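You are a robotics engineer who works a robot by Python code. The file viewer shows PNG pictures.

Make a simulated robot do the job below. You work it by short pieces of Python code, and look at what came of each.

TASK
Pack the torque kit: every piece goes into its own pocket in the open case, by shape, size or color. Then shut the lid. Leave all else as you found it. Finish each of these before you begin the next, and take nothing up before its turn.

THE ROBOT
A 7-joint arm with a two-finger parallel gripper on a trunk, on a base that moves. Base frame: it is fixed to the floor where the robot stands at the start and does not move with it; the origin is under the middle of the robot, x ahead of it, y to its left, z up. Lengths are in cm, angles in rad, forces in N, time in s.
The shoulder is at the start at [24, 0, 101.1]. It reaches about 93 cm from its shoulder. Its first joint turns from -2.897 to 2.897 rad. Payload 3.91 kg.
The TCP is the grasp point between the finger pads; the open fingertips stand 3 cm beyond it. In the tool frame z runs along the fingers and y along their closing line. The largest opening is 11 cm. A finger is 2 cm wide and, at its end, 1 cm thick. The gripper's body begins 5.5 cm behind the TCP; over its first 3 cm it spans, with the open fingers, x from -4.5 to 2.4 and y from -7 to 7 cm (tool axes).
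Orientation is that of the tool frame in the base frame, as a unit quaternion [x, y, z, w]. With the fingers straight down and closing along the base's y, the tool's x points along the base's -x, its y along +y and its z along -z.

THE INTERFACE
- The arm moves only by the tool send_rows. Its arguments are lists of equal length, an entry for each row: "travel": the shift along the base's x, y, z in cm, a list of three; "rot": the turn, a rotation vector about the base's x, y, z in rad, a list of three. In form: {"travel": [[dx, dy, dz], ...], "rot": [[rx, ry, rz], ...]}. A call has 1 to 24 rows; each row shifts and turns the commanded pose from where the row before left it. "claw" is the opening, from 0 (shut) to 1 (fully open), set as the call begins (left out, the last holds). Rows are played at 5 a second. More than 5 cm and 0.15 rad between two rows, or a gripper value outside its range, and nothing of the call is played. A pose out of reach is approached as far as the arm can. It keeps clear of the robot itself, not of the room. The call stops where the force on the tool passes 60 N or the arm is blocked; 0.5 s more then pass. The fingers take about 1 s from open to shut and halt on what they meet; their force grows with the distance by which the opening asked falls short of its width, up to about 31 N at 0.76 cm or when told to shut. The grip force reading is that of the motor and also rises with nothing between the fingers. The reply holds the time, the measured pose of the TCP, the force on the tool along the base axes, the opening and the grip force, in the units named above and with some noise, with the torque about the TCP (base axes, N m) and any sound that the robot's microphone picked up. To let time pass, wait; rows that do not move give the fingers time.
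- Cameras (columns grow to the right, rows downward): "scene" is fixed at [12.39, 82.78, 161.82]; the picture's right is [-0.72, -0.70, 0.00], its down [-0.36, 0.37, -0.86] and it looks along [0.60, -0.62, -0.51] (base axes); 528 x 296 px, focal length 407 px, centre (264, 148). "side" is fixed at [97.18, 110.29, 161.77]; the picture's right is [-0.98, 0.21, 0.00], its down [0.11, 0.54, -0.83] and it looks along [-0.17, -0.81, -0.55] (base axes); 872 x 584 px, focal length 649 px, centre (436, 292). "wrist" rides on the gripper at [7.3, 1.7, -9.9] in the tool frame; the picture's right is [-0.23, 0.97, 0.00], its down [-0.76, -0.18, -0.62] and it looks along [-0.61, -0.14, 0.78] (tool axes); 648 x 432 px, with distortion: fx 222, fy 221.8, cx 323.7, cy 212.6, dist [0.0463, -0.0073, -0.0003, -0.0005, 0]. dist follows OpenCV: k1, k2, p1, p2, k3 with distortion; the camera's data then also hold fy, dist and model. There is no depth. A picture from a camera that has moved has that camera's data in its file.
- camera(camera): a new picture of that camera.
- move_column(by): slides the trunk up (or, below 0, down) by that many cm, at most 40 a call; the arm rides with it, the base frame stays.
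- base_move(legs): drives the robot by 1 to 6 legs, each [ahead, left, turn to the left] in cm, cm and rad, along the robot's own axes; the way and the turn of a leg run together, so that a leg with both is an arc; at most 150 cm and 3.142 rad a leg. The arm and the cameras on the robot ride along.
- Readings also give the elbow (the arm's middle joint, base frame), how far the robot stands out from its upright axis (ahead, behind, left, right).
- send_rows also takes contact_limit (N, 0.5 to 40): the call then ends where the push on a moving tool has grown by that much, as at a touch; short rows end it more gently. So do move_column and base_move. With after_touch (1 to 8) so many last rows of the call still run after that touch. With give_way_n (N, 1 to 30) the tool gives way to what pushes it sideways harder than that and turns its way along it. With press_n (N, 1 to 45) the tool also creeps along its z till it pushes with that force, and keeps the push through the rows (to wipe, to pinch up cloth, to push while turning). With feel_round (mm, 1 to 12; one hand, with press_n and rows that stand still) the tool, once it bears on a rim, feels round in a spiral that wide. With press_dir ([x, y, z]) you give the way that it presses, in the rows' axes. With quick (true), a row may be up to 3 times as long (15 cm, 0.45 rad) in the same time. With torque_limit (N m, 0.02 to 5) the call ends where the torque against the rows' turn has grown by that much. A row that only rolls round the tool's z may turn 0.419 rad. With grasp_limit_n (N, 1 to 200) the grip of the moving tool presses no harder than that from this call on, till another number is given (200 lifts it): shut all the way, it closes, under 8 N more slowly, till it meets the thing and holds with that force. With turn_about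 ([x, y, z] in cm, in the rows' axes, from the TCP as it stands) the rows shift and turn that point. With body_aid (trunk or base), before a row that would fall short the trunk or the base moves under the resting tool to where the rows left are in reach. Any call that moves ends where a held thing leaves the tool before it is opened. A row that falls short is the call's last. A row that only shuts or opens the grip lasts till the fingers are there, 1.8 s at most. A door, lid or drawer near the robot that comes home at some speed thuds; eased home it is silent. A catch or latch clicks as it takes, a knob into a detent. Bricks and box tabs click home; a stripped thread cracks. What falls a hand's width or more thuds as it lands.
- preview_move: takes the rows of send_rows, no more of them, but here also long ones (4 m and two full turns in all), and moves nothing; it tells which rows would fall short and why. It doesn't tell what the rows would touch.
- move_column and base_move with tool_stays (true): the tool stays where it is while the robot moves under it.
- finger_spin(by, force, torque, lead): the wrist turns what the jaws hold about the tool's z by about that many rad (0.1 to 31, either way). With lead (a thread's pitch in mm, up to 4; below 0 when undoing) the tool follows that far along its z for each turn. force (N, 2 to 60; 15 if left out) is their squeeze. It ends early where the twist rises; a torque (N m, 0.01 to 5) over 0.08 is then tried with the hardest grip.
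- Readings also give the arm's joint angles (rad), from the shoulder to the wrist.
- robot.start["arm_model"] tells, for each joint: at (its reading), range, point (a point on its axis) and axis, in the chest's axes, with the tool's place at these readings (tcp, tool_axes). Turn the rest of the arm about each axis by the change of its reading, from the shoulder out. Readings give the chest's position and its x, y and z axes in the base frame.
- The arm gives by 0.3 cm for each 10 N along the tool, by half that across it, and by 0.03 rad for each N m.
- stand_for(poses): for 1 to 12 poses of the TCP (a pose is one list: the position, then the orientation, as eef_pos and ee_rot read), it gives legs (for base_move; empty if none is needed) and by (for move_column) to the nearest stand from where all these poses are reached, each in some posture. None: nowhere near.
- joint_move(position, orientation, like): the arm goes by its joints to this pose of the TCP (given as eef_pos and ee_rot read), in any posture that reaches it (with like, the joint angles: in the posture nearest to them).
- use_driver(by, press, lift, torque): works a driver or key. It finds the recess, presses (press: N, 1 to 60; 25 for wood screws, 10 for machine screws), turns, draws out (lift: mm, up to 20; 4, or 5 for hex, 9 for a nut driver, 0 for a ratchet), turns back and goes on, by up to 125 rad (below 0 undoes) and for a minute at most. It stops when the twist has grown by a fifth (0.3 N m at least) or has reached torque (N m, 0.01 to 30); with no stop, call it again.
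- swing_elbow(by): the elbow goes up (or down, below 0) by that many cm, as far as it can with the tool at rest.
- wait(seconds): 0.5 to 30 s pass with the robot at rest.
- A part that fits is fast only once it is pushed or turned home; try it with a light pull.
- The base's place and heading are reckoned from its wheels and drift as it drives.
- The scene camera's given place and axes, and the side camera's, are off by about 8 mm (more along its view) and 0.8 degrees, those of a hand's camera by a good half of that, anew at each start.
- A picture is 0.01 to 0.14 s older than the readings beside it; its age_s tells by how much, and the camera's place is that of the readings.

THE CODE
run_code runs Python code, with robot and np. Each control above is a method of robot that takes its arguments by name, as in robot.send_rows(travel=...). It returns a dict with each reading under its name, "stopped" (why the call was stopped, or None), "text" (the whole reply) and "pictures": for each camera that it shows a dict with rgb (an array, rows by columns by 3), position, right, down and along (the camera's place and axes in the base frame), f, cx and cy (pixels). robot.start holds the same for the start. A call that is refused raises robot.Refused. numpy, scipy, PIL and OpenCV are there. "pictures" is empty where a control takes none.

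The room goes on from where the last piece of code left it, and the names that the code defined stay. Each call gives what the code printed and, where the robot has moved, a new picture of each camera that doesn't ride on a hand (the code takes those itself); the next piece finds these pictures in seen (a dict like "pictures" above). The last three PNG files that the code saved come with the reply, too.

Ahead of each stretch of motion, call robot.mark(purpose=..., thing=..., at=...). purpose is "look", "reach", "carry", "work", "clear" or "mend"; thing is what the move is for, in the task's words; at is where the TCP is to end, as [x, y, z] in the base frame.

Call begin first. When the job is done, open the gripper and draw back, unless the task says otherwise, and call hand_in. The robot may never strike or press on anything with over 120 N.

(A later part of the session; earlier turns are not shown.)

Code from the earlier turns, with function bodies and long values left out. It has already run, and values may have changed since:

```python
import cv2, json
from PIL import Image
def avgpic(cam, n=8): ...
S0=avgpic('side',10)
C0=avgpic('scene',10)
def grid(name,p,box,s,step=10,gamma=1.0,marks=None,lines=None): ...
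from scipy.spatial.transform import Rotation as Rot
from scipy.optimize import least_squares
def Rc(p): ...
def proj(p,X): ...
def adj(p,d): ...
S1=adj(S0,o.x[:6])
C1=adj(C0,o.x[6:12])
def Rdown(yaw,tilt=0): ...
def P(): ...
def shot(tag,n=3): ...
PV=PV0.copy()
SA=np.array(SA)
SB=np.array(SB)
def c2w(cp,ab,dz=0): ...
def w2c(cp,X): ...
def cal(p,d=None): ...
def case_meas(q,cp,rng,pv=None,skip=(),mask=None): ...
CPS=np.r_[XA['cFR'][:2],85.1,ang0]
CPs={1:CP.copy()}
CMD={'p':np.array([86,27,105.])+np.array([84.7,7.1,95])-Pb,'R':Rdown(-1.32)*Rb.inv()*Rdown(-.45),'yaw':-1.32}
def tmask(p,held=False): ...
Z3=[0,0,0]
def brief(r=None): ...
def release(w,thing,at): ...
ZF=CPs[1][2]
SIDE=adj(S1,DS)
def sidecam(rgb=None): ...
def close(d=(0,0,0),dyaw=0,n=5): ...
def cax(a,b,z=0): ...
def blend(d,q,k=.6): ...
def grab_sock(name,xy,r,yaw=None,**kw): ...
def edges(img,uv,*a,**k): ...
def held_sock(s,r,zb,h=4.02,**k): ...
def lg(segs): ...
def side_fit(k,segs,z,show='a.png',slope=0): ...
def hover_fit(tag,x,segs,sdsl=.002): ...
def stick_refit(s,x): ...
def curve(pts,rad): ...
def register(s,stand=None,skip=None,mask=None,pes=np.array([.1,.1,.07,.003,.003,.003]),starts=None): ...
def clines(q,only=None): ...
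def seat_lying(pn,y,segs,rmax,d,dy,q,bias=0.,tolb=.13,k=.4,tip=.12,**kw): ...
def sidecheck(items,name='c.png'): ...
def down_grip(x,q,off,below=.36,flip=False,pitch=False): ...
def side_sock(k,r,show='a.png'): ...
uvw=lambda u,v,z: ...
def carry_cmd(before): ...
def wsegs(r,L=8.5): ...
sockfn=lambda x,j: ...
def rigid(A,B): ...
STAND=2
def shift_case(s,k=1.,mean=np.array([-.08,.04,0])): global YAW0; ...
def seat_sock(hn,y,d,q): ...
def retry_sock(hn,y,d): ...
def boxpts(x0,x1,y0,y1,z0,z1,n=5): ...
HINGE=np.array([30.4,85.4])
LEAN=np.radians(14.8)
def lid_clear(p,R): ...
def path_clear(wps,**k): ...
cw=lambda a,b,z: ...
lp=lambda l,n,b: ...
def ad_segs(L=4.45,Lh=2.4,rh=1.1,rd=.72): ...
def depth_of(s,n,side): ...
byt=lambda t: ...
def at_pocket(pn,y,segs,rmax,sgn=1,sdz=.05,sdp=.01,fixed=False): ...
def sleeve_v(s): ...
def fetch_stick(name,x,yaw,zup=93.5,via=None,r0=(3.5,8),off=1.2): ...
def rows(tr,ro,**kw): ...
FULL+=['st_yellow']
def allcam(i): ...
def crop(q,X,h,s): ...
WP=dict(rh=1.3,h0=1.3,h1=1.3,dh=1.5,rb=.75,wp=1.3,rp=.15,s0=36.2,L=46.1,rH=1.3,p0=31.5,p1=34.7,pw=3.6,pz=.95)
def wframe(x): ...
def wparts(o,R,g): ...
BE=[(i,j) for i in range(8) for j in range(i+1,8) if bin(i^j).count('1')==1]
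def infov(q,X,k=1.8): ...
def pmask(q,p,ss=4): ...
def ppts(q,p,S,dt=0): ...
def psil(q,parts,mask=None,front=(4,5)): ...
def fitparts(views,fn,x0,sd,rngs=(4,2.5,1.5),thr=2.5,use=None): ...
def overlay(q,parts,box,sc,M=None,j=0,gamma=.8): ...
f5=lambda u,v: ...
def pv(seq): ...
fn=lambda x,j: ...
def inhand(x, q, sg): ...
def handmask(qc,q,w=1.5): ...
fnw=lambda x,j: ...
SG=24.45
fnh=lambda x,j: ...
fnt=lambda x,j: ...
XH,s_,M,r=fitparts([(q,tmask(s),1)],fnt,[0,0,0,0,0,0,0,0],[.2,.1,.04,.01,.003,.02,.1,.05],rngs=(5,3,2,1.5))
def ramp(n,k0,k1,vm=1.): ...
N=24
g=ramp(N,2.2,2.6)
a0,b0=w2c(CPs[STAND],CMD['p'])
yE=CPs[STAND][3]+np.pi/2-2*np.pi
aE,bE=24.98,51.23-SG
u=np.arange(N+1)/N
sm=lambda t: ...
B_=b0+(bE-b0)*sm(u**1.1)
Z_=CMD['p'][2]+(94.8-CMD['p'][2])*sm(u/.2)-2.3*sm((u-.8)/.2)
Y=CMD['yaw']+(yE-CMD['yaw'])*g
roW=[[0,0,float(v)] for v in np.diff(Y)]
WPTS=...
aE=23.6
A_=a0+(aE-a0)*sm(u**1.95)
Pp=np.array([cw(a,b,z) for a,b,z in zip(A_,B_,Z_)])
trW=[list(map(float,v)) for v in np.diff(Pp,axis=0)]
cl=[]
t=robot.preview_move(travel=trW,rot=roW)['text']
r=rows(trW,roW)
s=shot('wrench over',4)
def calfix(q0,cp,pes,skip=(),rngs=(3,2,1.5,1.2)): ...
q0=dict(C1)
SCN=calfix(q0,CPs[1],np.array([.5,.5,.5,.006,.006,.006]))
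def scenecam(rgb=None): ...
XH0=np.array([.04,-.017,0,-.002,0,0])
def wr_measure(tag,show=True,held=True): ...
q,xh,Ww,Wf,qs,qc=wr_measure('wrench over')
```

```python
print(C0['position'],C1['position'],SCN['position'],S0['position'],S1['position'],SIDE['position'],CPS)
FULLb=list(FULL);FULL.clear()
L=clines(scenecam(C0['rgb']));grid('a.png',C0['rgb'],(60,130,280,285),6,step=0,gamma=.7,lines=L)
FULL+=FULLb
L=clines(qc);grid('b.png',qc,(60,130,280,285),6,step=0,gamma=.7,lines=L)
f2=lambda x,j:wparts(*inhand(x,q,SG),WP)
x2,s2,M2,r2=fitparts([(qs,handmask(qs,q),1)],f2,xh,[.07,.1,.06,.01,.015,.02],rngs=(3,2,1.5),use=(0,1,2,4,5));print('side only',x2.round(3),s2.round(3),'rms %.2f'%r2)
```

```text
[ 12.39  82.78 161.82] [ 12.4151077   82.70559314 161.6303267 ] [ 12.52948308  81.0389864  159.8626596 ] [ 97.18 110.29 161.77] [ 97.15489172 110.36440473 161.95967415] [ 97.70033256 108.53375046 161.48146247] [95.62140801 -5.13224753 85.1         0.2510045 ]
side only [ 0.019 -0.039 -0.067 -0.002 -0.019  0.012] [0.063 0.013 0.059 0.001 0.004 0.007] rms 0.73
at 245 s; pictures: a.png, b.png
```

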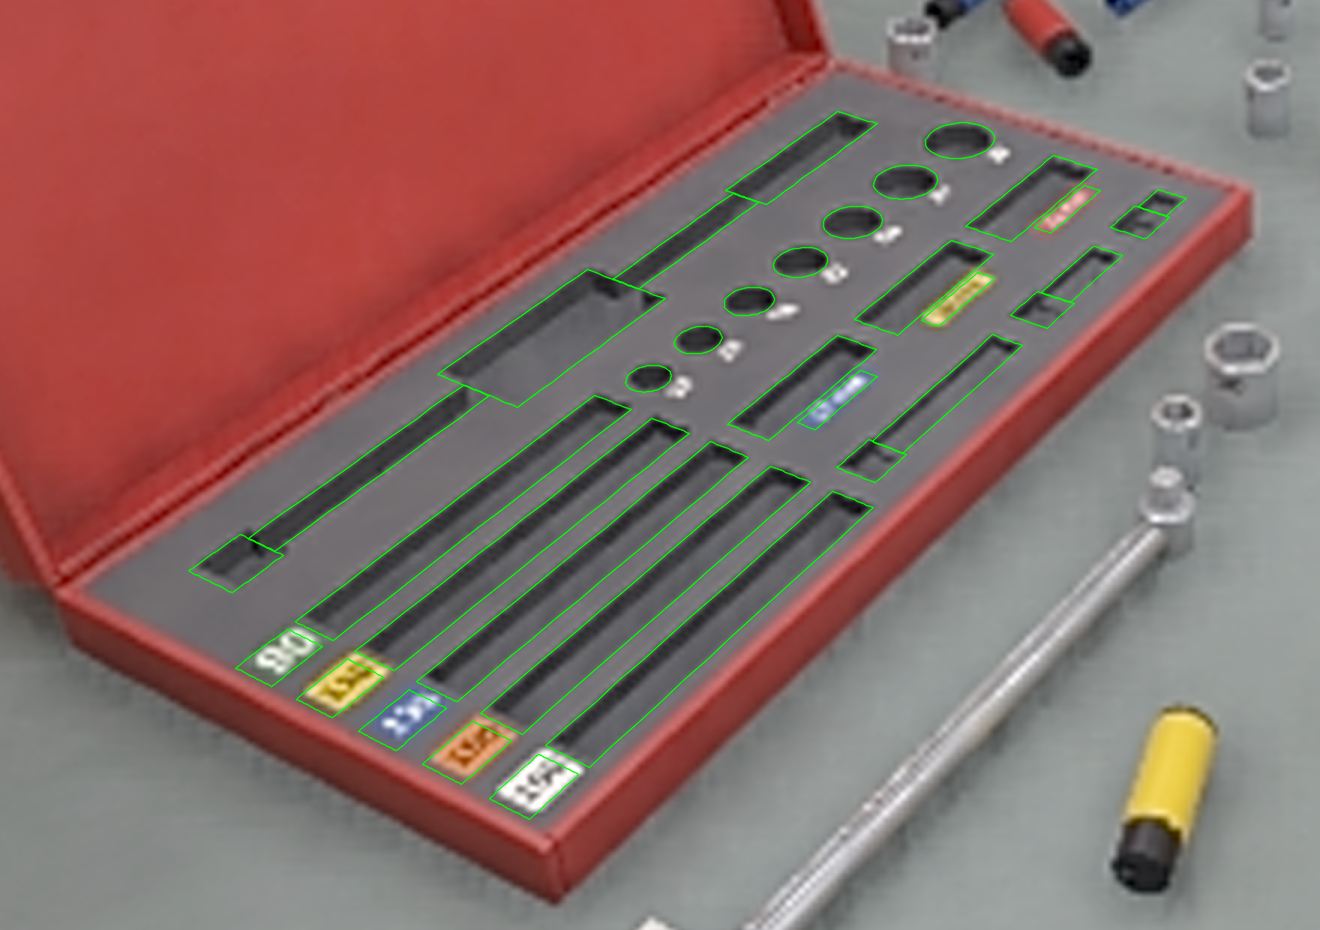

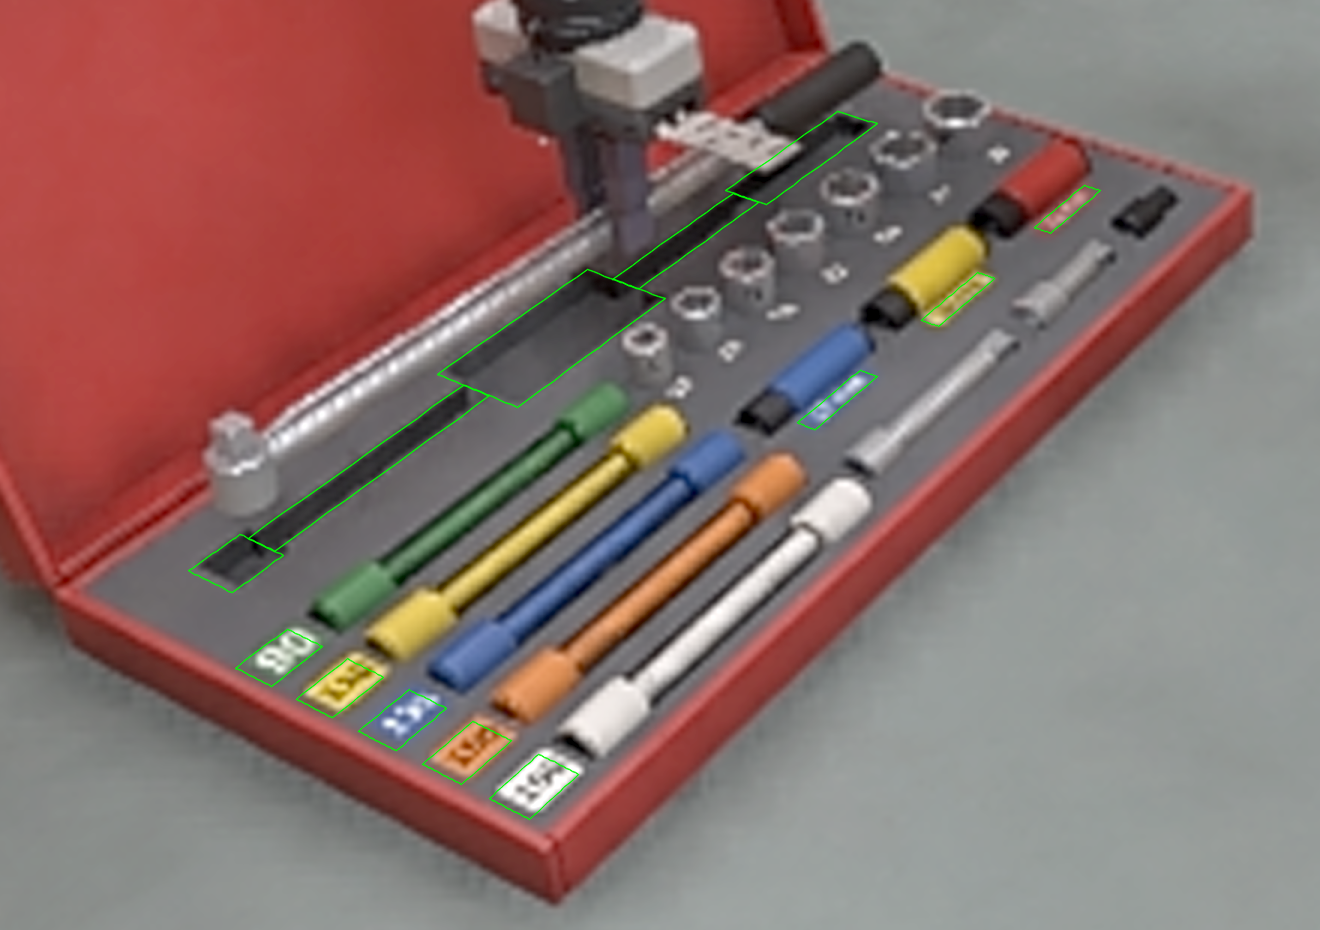

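```python
q0=dict(C1);q0['rgb']=C0['rgb'];SCN=calfix(q0,CPS,np.array([1.,1.,1.,.01,.01,.01]),rngs=(4,3,2,2,1.5,1.2,1.2))
def scenecam(rgb=None):
    cp=CPs[STAND];c0=CPS;q=dict(SCN);Rz=Rot.from_rotvec([0,0,cp[3]-c0[3]]).as_matrix()
    q['position']=Rz@(SCN['position']-c0[:3])+cp[:3];q['right'],q['down'],q['along']=Rc(SCN)@Rz.T
    if rgb is not None:q['rgb']=rgb
    return q
FULLb=list(FULL);FULL.clear()
L=clines(scenecam(C0['rgb']));grid('c.png',C0['rgb'],(60,130,280,285),6,step=0,gamma=.7,lines=L)
FULL+=FULLb
q,xh,Ww,Wf,qs,qc=wr_measure('wrench over')
```

```text
cal [ 0.584 -2.381 -0.8    0.006 -0.002  0.008] 827 0.31084904166250893
in hand [ 0.065  0.003 -0.058 -0.     0.004  0.043] rms 0.65
reg n 28 nb 6 rms px 0.53 pe [ 0.01  -0.083  0.012 -0.    -0.     0.002] tool [111.01  28.55  92.47] err [-0.04 -0.05 -0.03] [0.0004 0.0005 0.0018]
wrist head a -1.49 b -0.10 under 3.59 | handle mid a -1.40 b -0.09 under 3.79
fixed [ 0.005 -0.046  0.027 -0.002 -0.025  0.019] [0.016 0.01  0.016 0.001 0.001 0.006] rms 0.76
fixed head a -1.48 b -0.05 under 4.22 | handle mid a -1.32 b -0.03 under 3.11
at 245 s; pictures: c.png, b.png, a.png
```

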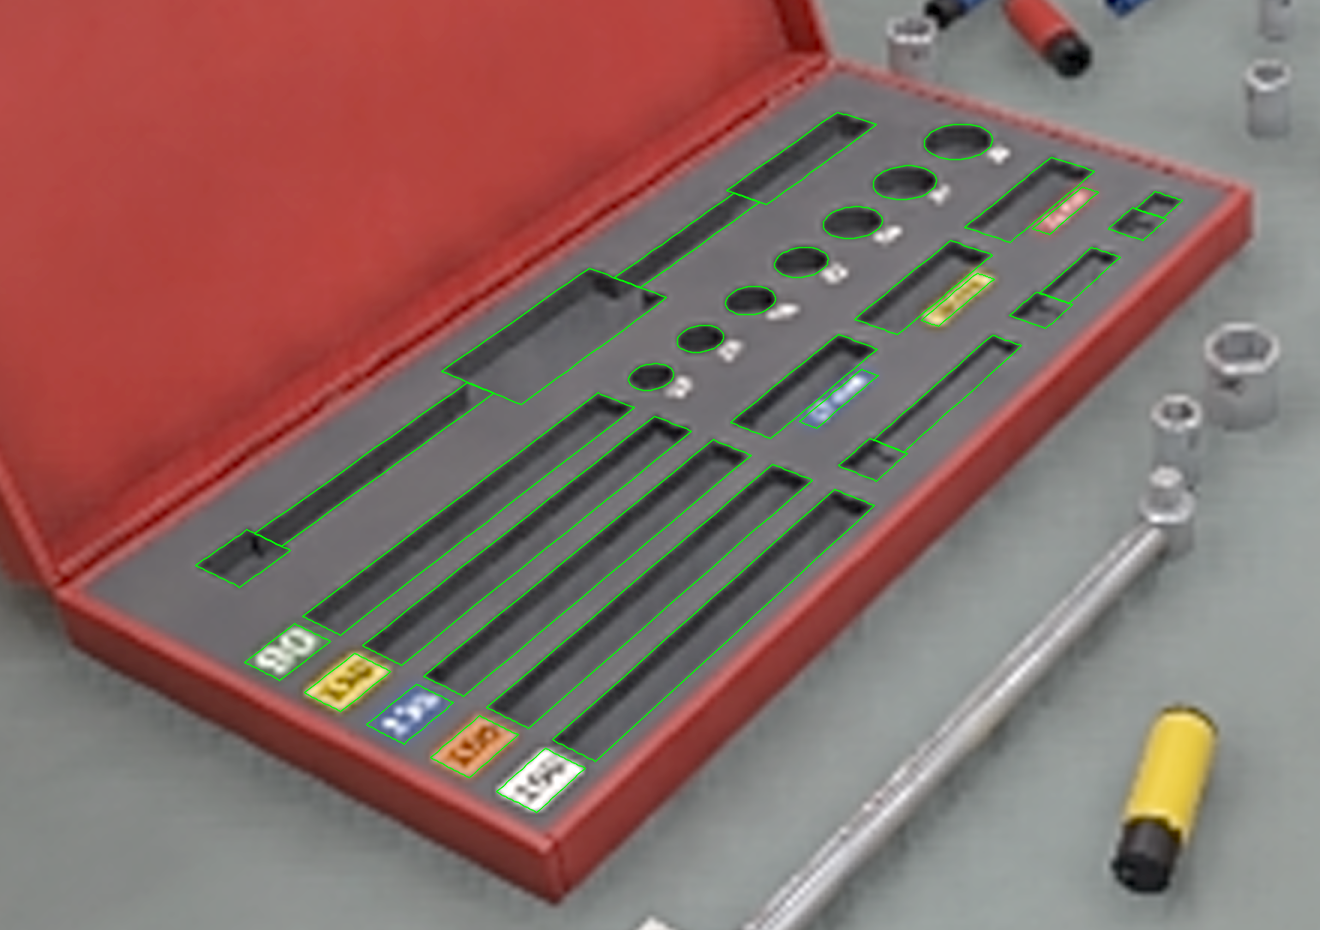

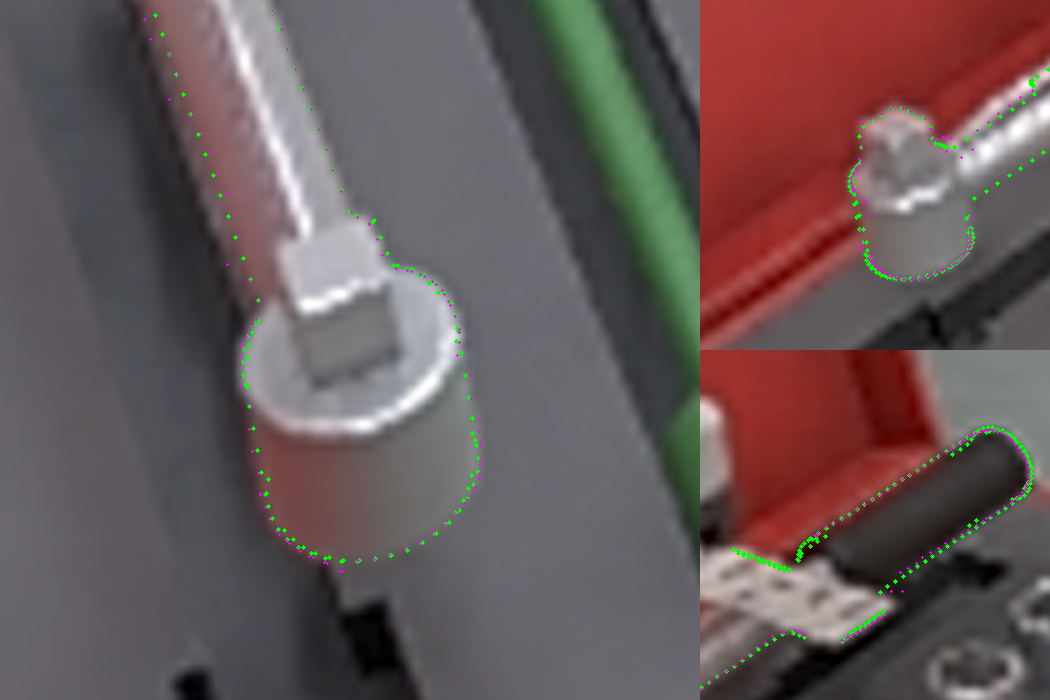

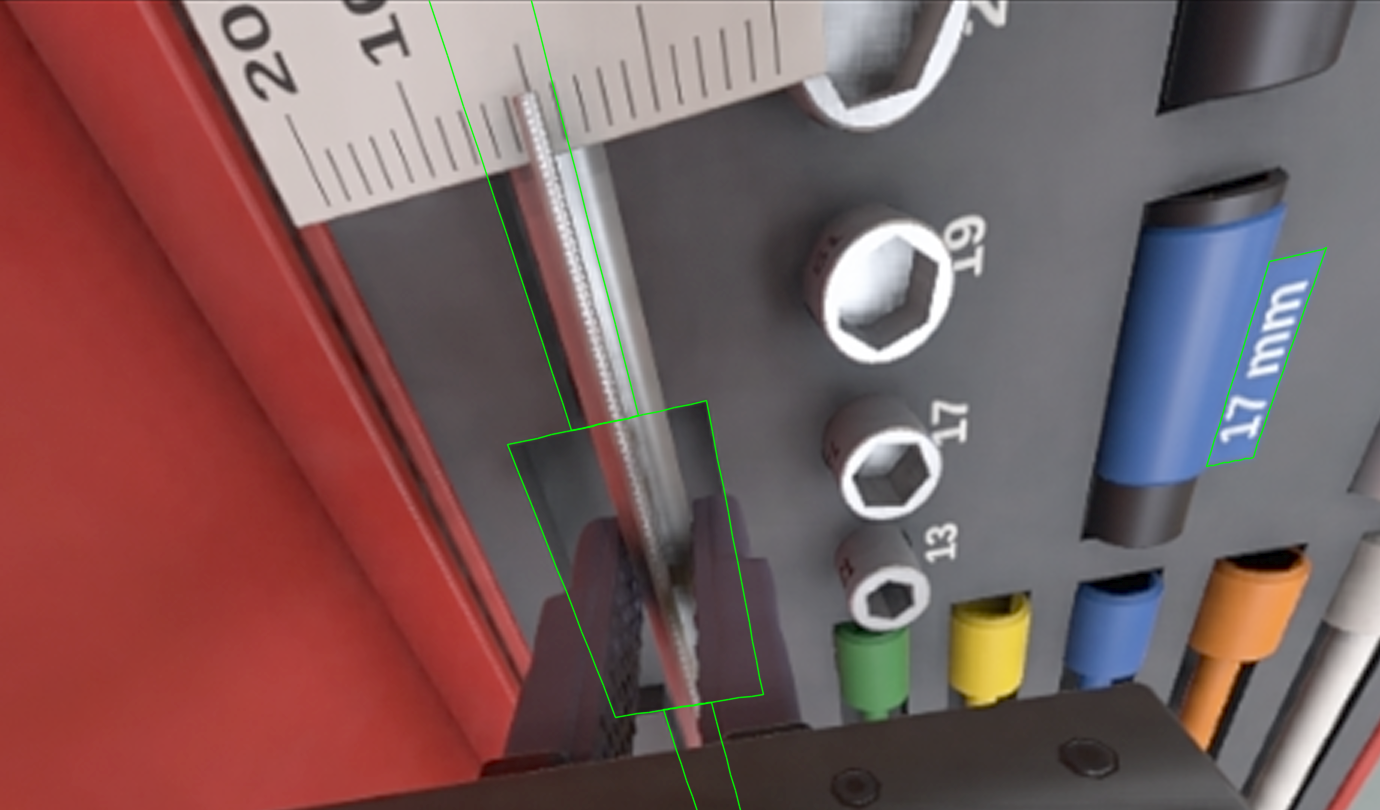

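```python
def wr_target(W,under,slope,da=0,db=0,kr=1.):
    o,R=W;cp=CPs[STAND];od,Rd=wframe(np.r_[cw(24.98+da,51.23+db,ZF+under+1.42),cp[3]-np.pi/2,slope,0])
    rv=Rot.from_matrix(Rd@R.T).as_rotvec();ax=R[:,0];rv=rv-(1-kr)*(rv@ax)*ax;D=Rot.from_rotvec(rv)
    t=o+SG*R[:,0]+[0,0,2.27];tn=od+SG*D.apply(R[:,0])+D.apply([0,0,2.27]);return tn-t,rv
d,rv=wr_target(Wf,.7,-.007,da=.02,kr=0);print(d,rv)
h=np.array([.12,.3,.32,.2,.06,0]);v=np.array([.08,.2,.26,.24,.16,.06])
r=rows([[float(d[0]*a),float(d[1]*a),float(d[2]*b)] for a,b in zip(h,v)],[list(map(float,rv*a)) for a in h]);brief(r)
XH0=np.array([.02,-.017,0,-.002,-.027,0])
q,xh,Ww,Wf,qs,qc=wr_measure('wrench rim')
```

```text
[ 1.33903843  0.42634055 -3.07583327] [-0.01746366 -0.00443798 -0.00400992]
t 246.9 p [112.38  28.93  89.5 ] w 1.43 F [-0.7, 0.8, -7.0] T [0.15, 0.05, 0.03] elbow [96.47, -3.22, 110.41] q [ 0.18  1.84 -1.72  1.22 -1.27  1.55  2.54] cz 101.39 
in hand [ 0.032 -0.009 -0.062 -0.002 -0.03  -0.011] rms 0.47
reg n 0 nb 0 rms px 0.00 pe [0. 0. 0. 0. 0. 0.] tool [112.27  28.83  89.23] err [-0.13 -0.2  -0.2 ] [-0.0026  0.0048 -0.0068]
wrist head a 0.07 b -0.16 under 0.70 | handle mid a -0.30 b -0.15 under 0.26
fixed [ 0.046 -0.071 -0.206 -0.004 -0.022  0.012] [0.016 0.01  0.017 0.001 0.001 0.005] rms 0.69
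fixed head a 0.08 b -0.17 under 0.67 | handle mid a -0.20 b -0.16 under 0.55
at 247 s; pictures: scene, side, b.png, a.png
```

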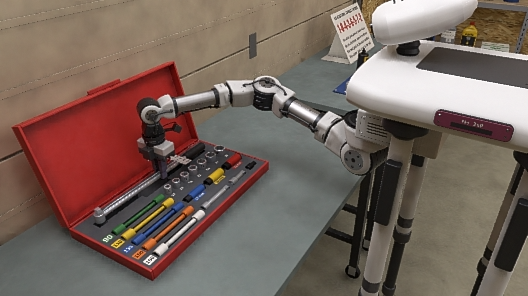

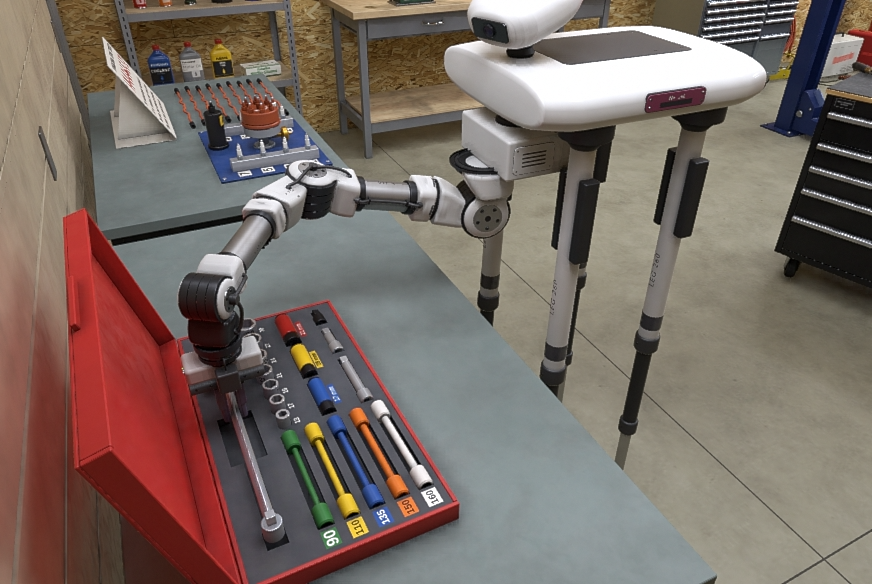

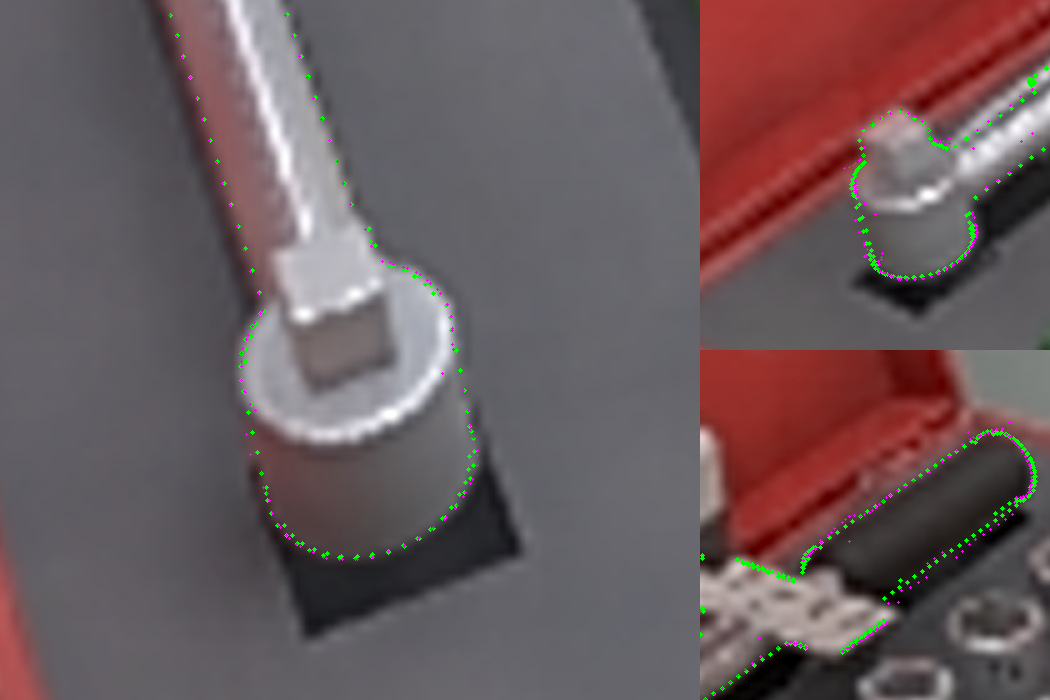

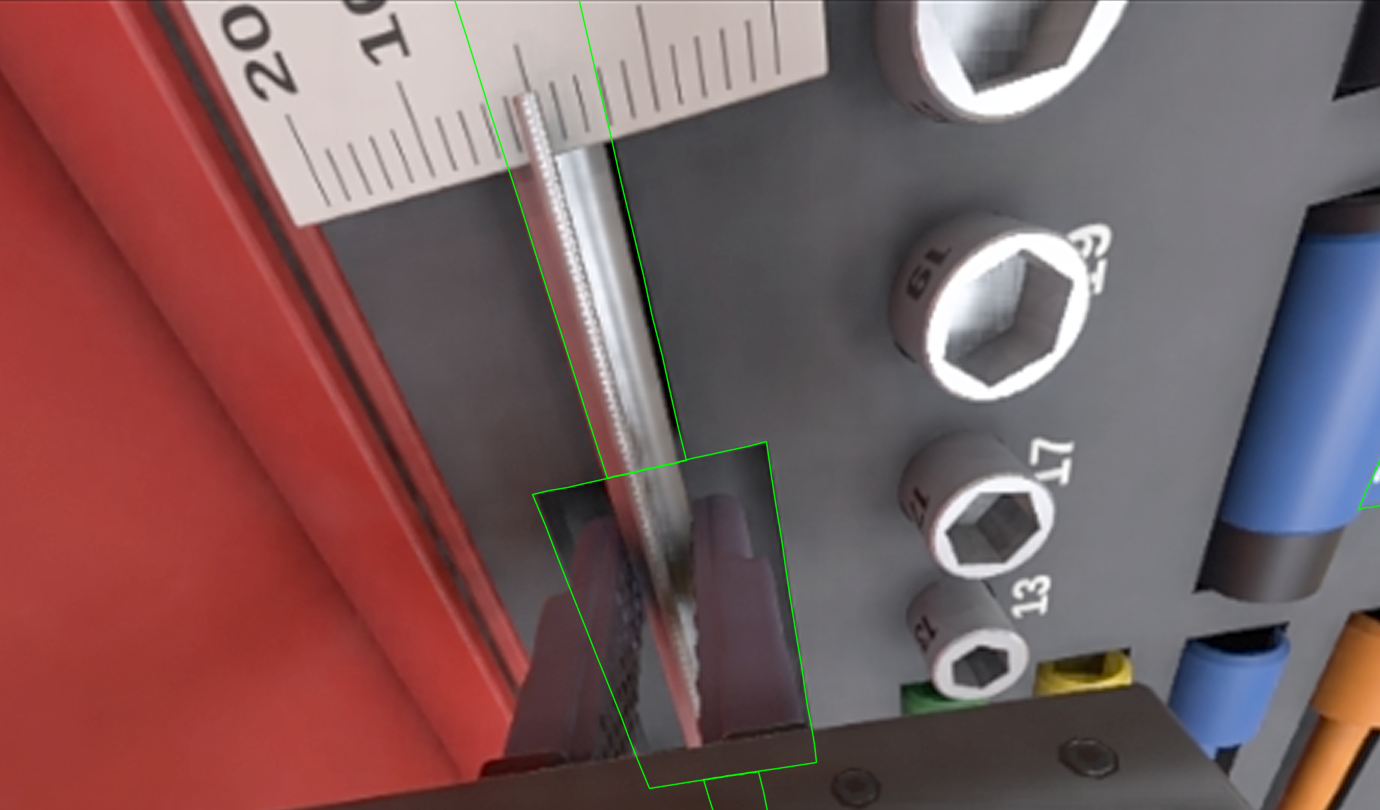

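```python
d,rv=wr_target(Wf,.2,-.005,kr=0);rv[:2]=0;print(d,rv)
h=np.array([.55,.45,0]);v=np.array([.3,.4,.3])
r=rows([[float(d[0]*a),float(d[1]*a),float(d[2]*b)] for a,b in zip(h,v)],[list(map(float,rv*a)) for a in h],contact_limit=5);brief(r)
q,xh,Ww,Wf,qs,qc=wr_measure('wrench rim')
```

```text
[ 0.04475371  0.17771232 -0.5150701 ] [0.         0.         0.00670038]
t 247.8 p [112.6   29.22  88.75] w 1.43 F [0.0, -0.9, -8.5] T [0.16, 0.04, 0.01] elbow [96.53, -2.96, 109.79] q [ 0.17  1.83 -1.72  1.2  -1.28  1.54  2.53] cz 101.38 
in hand [ 0.032 -0.009 -0.06  -0.002 -0.029 -0.011] rms 0.45
reg n 0 nb 0 rms px 0.00 pe [0. 0. 0. 0. 0. 0.] tool [112.62  29.11  88.75] err [ 0.18 -0.09 -0.16] [ 0.0012  0.0067 -0.0039]
wrist head a 0.25 b 0.05 under 0.30 | handle mid a 0.27 b 0.06 under -0.30
fixed [-0.033  0.101 -0.042 -0.004 -0.025  0.01 ] [0.016 0.01  0.017 0.001 0.001 0.006] rms 0.69
fixed head a 0.09 b 0.11 under 0.18 | handle mid a 0.19 b 0.12 under -0.22
at 248 s; pictures: scene, side, b.png, a.png
```

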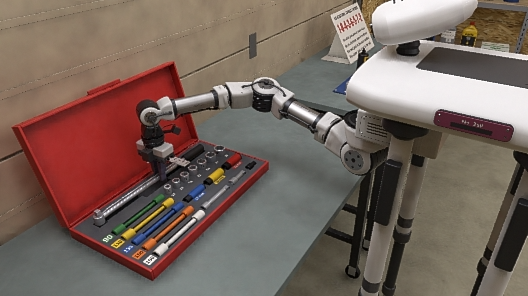

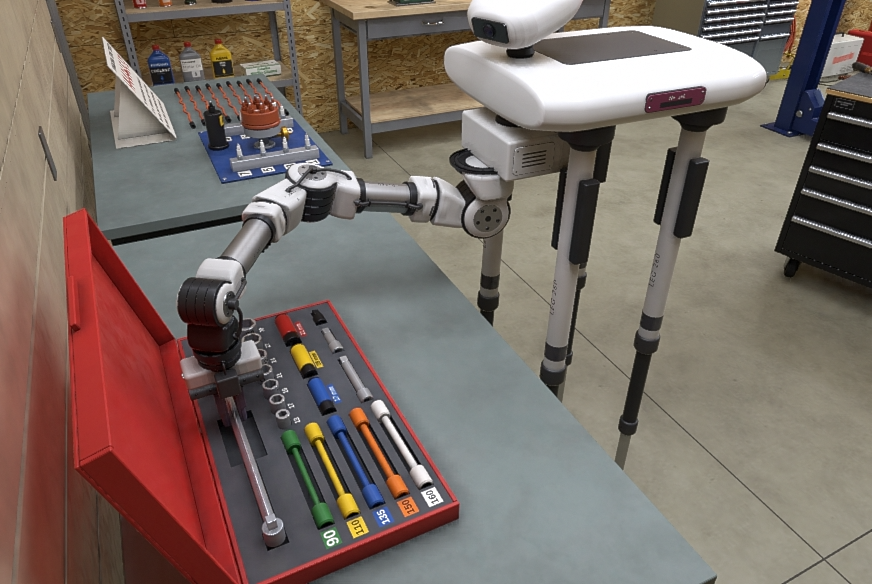

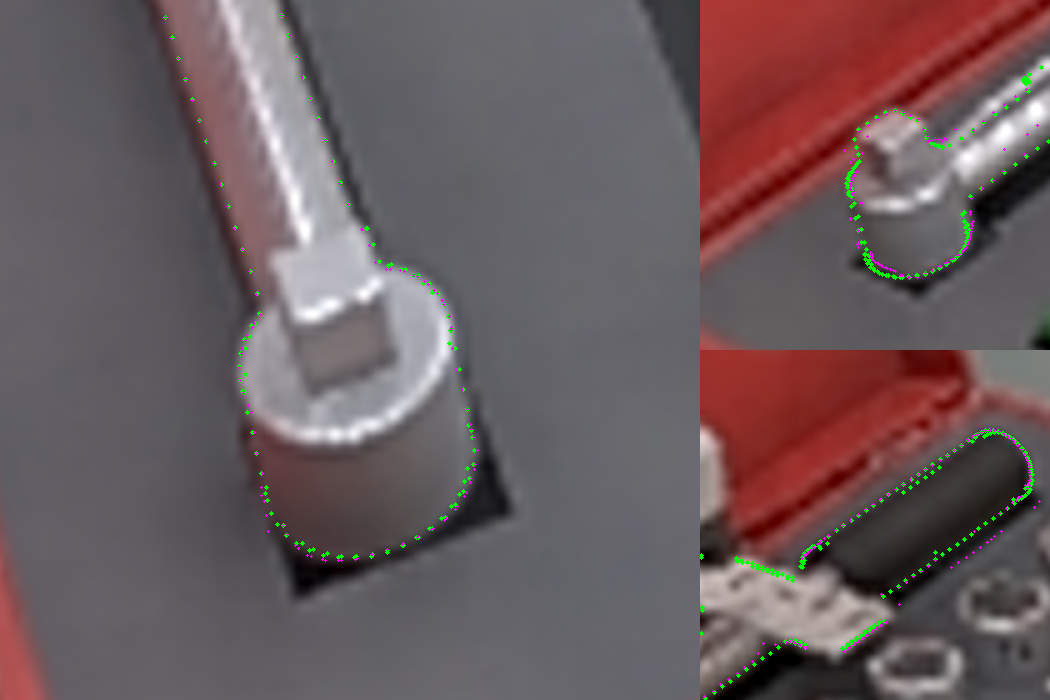

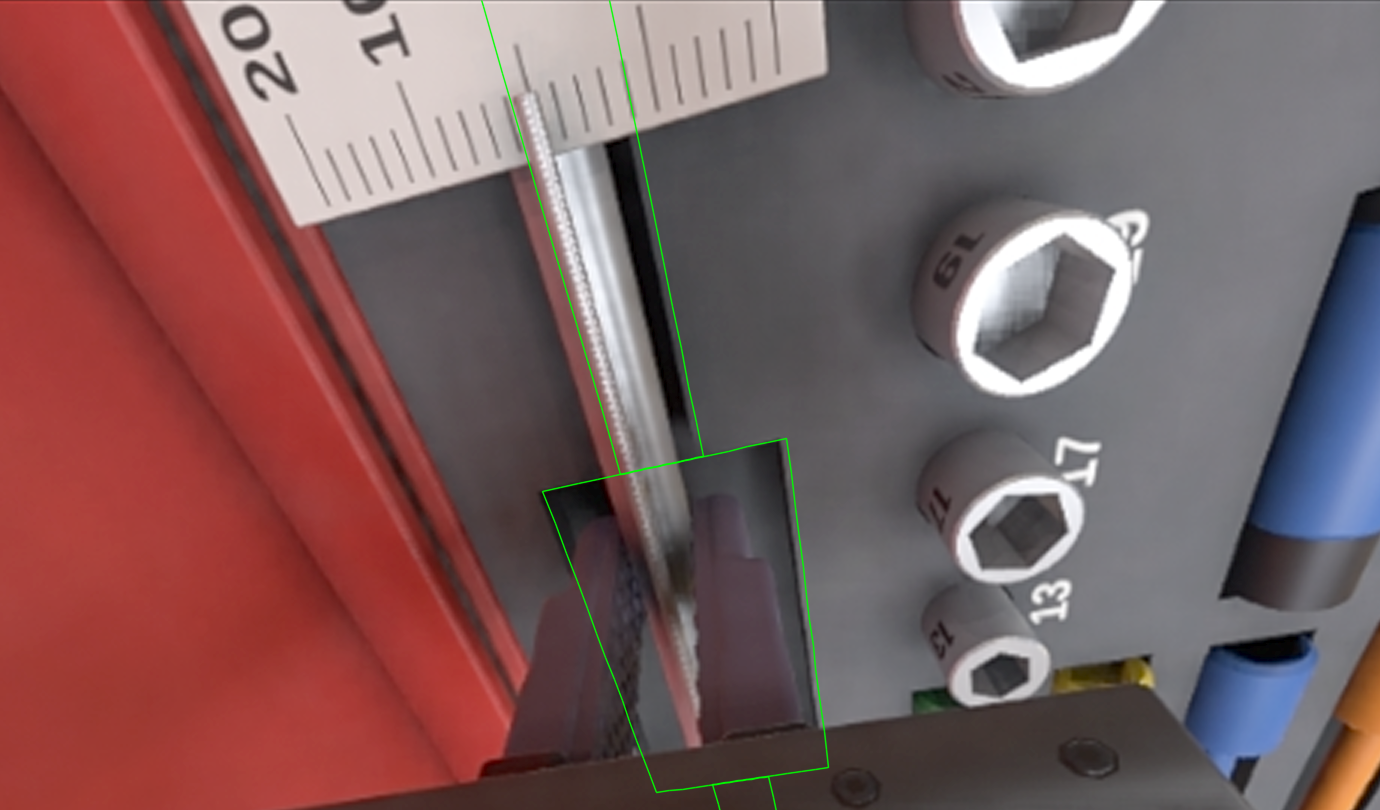

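```python
dd=cax(-.07,-.05)
r=rows([[float(dd[0]),float(dd[1]),-.1],[0,0,-.2],[0,0,-.25],[0,0,-.15]],[[0,0,-.001]]+[Z3]*3,contact_limit=4);brief(r)
q,xh,Ww,Wf,qs,qc=wr_measure('wrench in')
```

```text
t 248.8 p [112.39  29.07  88.26] w 1.43 F [-0.6, 0.5, -8.0] T [0.14, 0.06, -0.01] elbow [96.63, -3.12, 109.59] q [ 0.17  1.82 -1.72  1.22 -1.28  1.53  2.54] cz 101.38 
in hand [ 0.031 -0.008 -0.046 -0.002 -0.03   0.001] rms 0.39
reg n 0 nb 0 rms px 0.00 pe [0. 0. 0. 0. 0. 0.] tool [112.34  29.1   88.11] err [-0.04 -0.03 -0.1 ] [ 0.0019  0.0064 -0.0028]
wrist head a -0.03 b 0.10 under -0.30 | handle mid a 0.00 b 0.11 under -0.98
fixed [ 0.065 -0.039 -0.097 -0.003 -0.025  0.009] [0.018 0.01  0.017 0.001 0.001 0.006] rms 0.74
fixed head a -0.02 b 0.07 under -0.38 | handle mid a 0.05 b 0.08 under -0.82
at 249 s; pictures: scene, side, b.png, a.png
```

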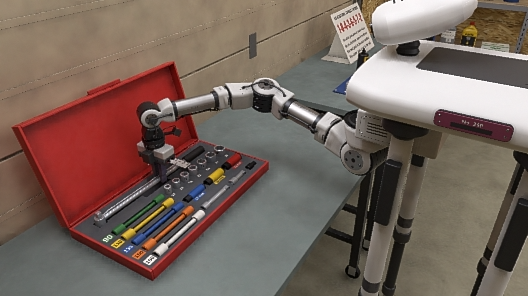

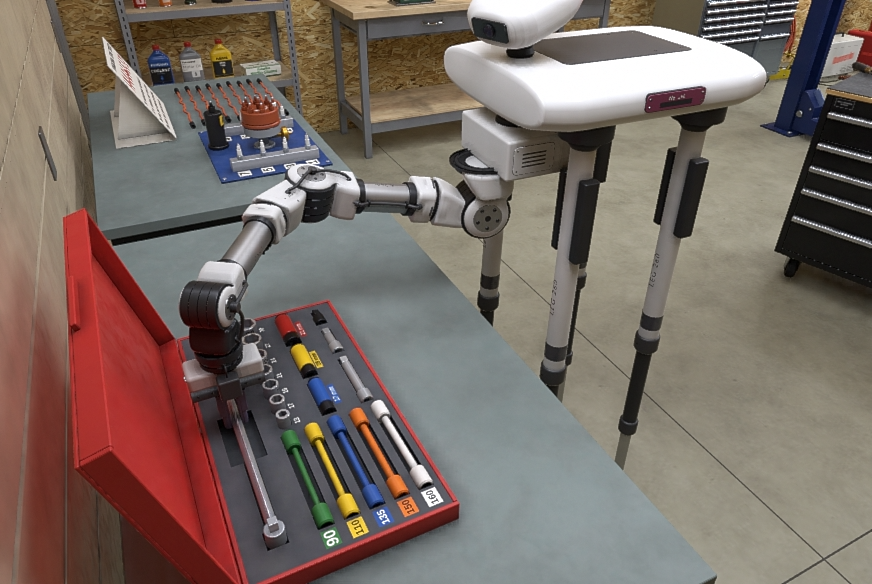

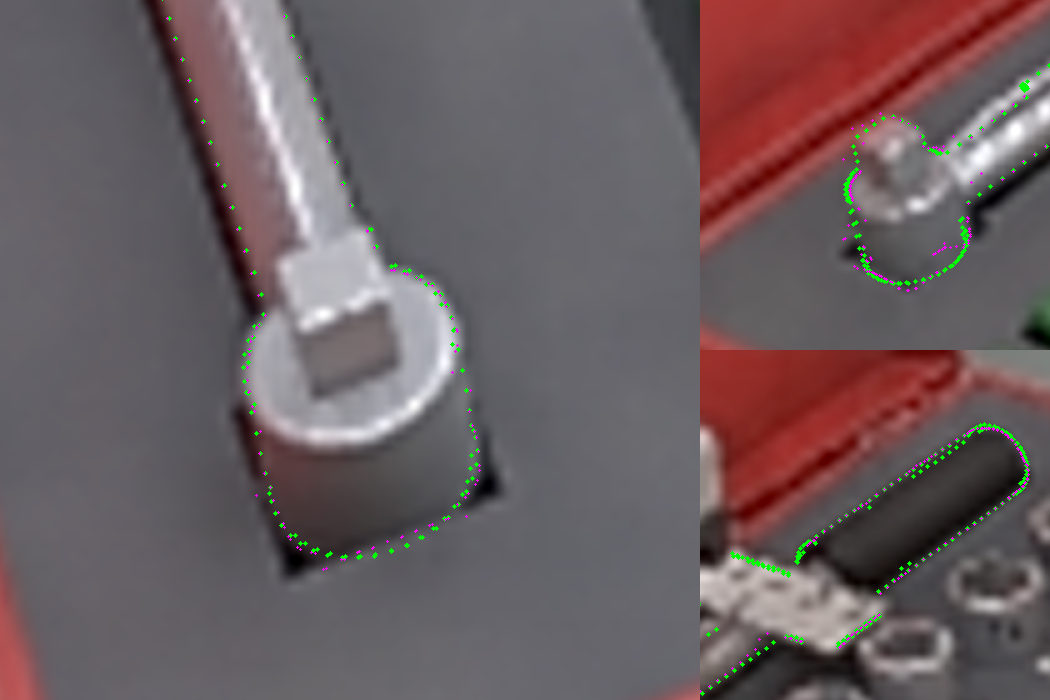

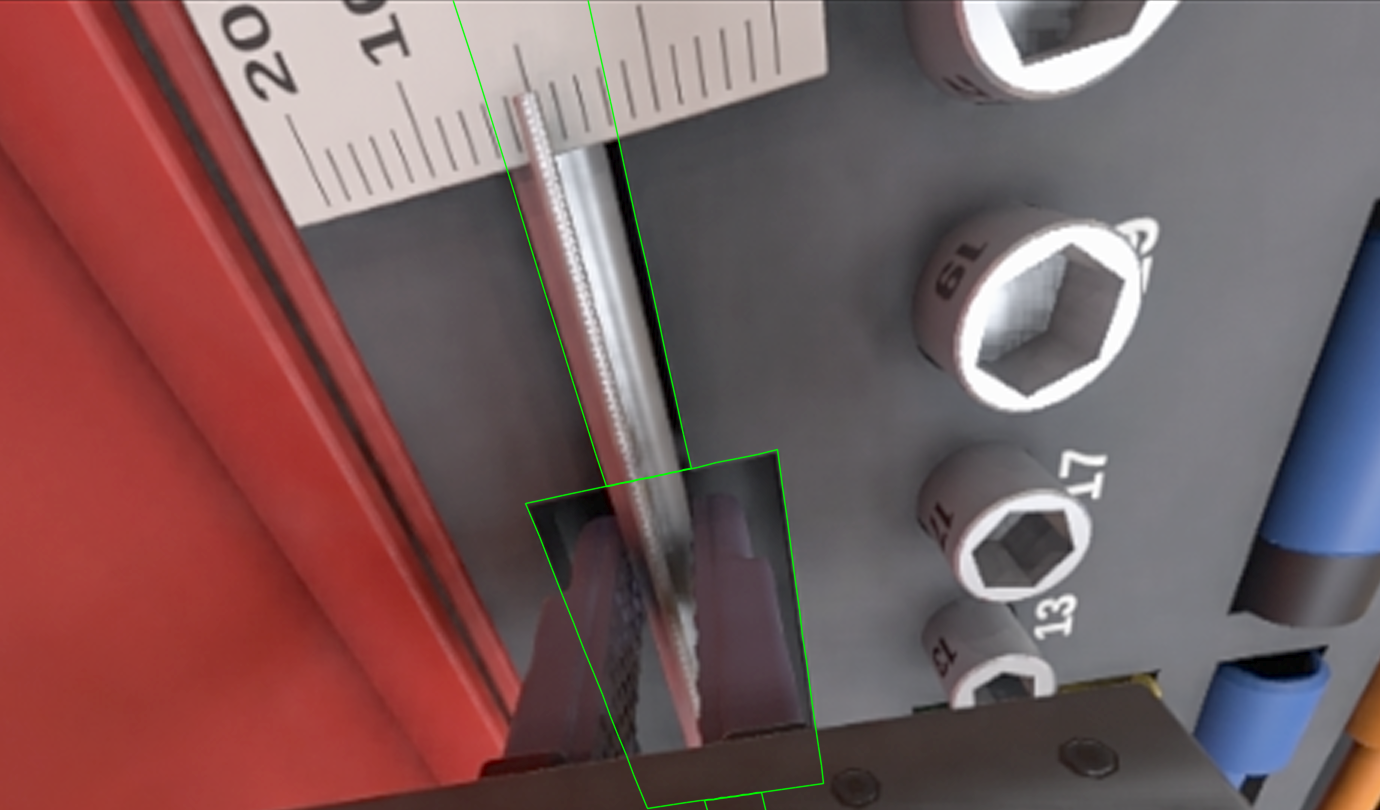

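```python
rv=-.008*np.r_[cax(1,0)[:2],0]
r=rows([[0,0,-v] for v in(.2,.3,.25,.2,.12,.1)],[list(map(float,rv*a)) for a in(.4,.4,.2,0,0,0)],contact_limit=7);brief(r)
q,xh,Ww,Wf,qs,qc=wr_measure('wrench down')
```

```text
t 250.2 p [112.41  29.05  87.34] w 1.43 F [0.7, -1.3, -2.7] T [0.15, -0.01, 0.01] elbow [96.55, -3.19, 109.48] q [ 0.17  1.81 -1.74  1.22 -1.3   1.53  2.54] cz 101.41 
in hand [ 0.034 -0.009 -0.037 -0.002 -0.032 -0.008] rms 0.39
reg n 0 nb 0 rms px 0.00 pe [0. 0. 0. 0. 0. 0.] tool [112.42  29.03  87.18] err [ 0.04 -0.11  0.14] [-0.0007  0.0032 -0.0033]
wrist head a 0.05 b -0.02 under -1.48 | handle mid a 0.06 b -0.01 under -1.73
fixed [ 0.089  0.04  -0.079 -0.002 -0.025  0.008] [0.021 0.01  0.019 0.001 0.001 0.006] rms 0.81
fixed head a -0.01 b -0.07 under -1.60 | handle mid a 0.02 b -0.06 under -1.55
at 250 s; pictures: scene, side, b.png, a.png
```

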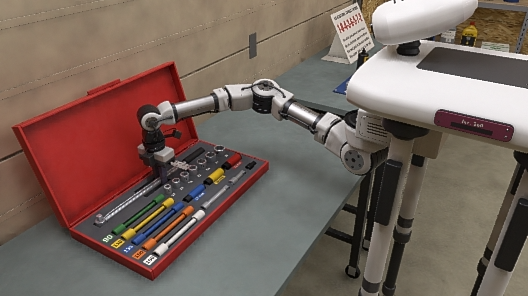

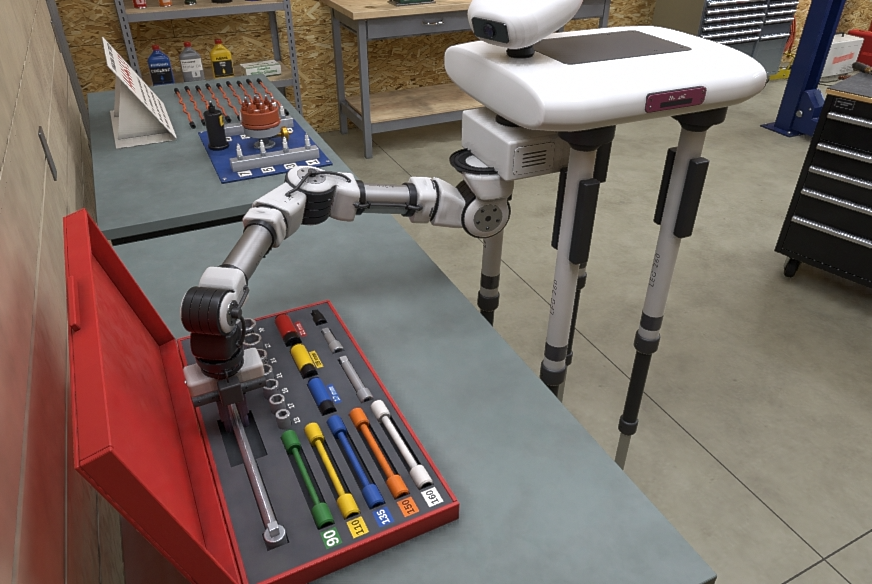

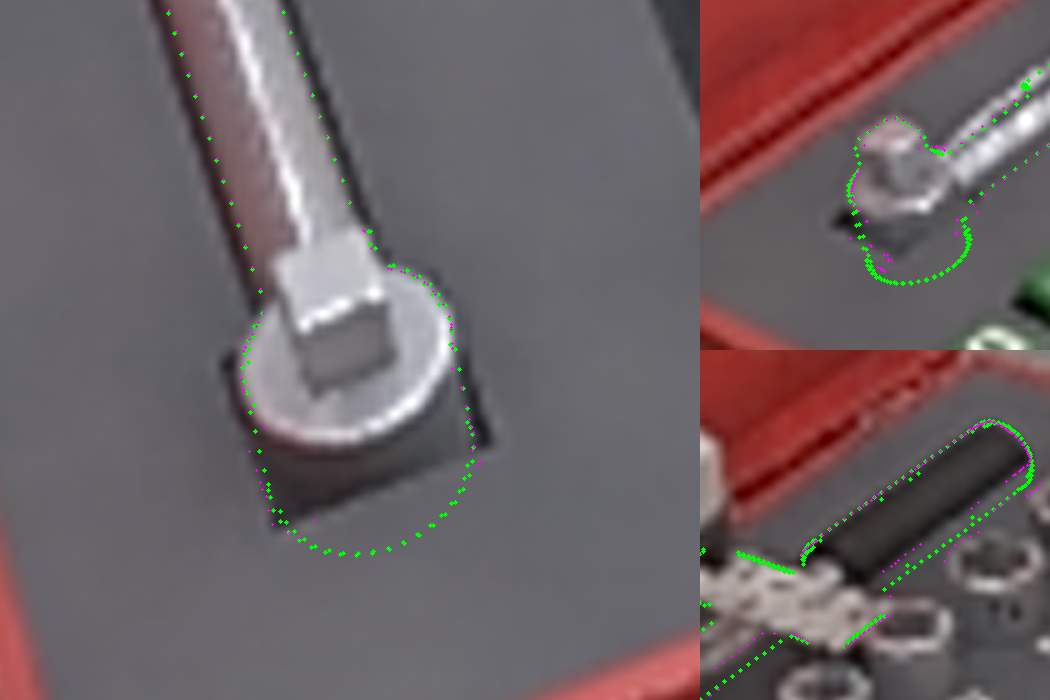

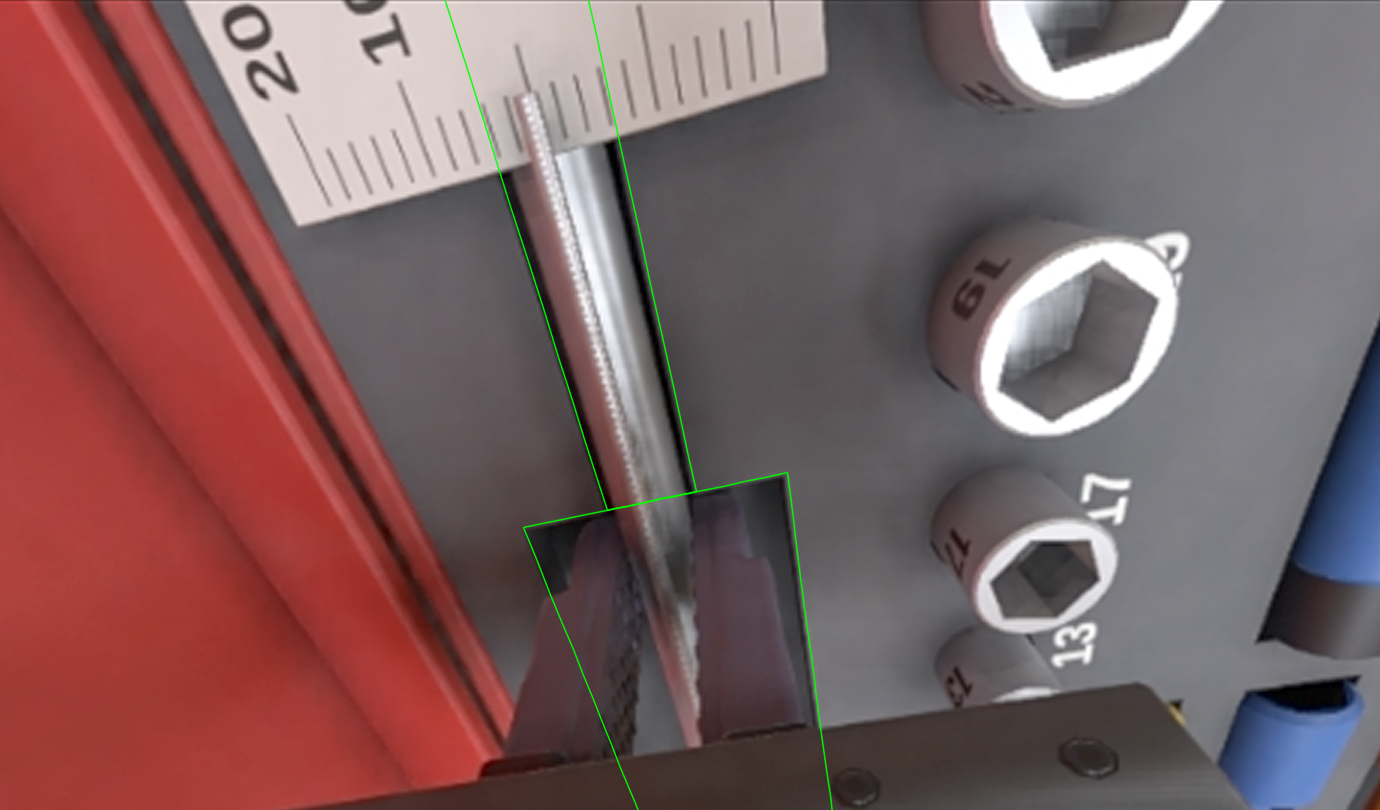

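```python
release(2.5,'torque wrench',P())
s=shot('wrench rel',3)
qs=sidecam(avgpic('side',10)['rgb']);qc=scenecam(avgpic('scene',12)['rgb']);QS0,QC0=qs,qc
def boxl(l0,l1,n0,n1,b0,b1):
    X=np.array([lp(l,n,b) for l in(l0,l1) for n in(n0,n1) for b in(b0,b1)]);return [X[[i,j]] for i,j in BE]
print(HINGE,LEAN)
grid('a.png',qs,(30,190,190,584),3.2,step=10,gamma=.7,lines=[proj(qs,e) for e in boxl(0,30.3,0,4,0,57.2)])
grid('b.png',qs,(50,255,110,345),12,step=5,gamma=.7)
grid('c.png',qc,(70,65,140,110),16,step=5,gamma=.7)
```

```text
grip -> w 2.54 gf 0.1 F [0.3, 0.2, -0.2] T [0.03, -0.03, 0.02] t 252.4 None
[30.4 85.4] 0.2583087292951608
at 252 s; pictures: scene, side, a.png, b.png, c.png
```

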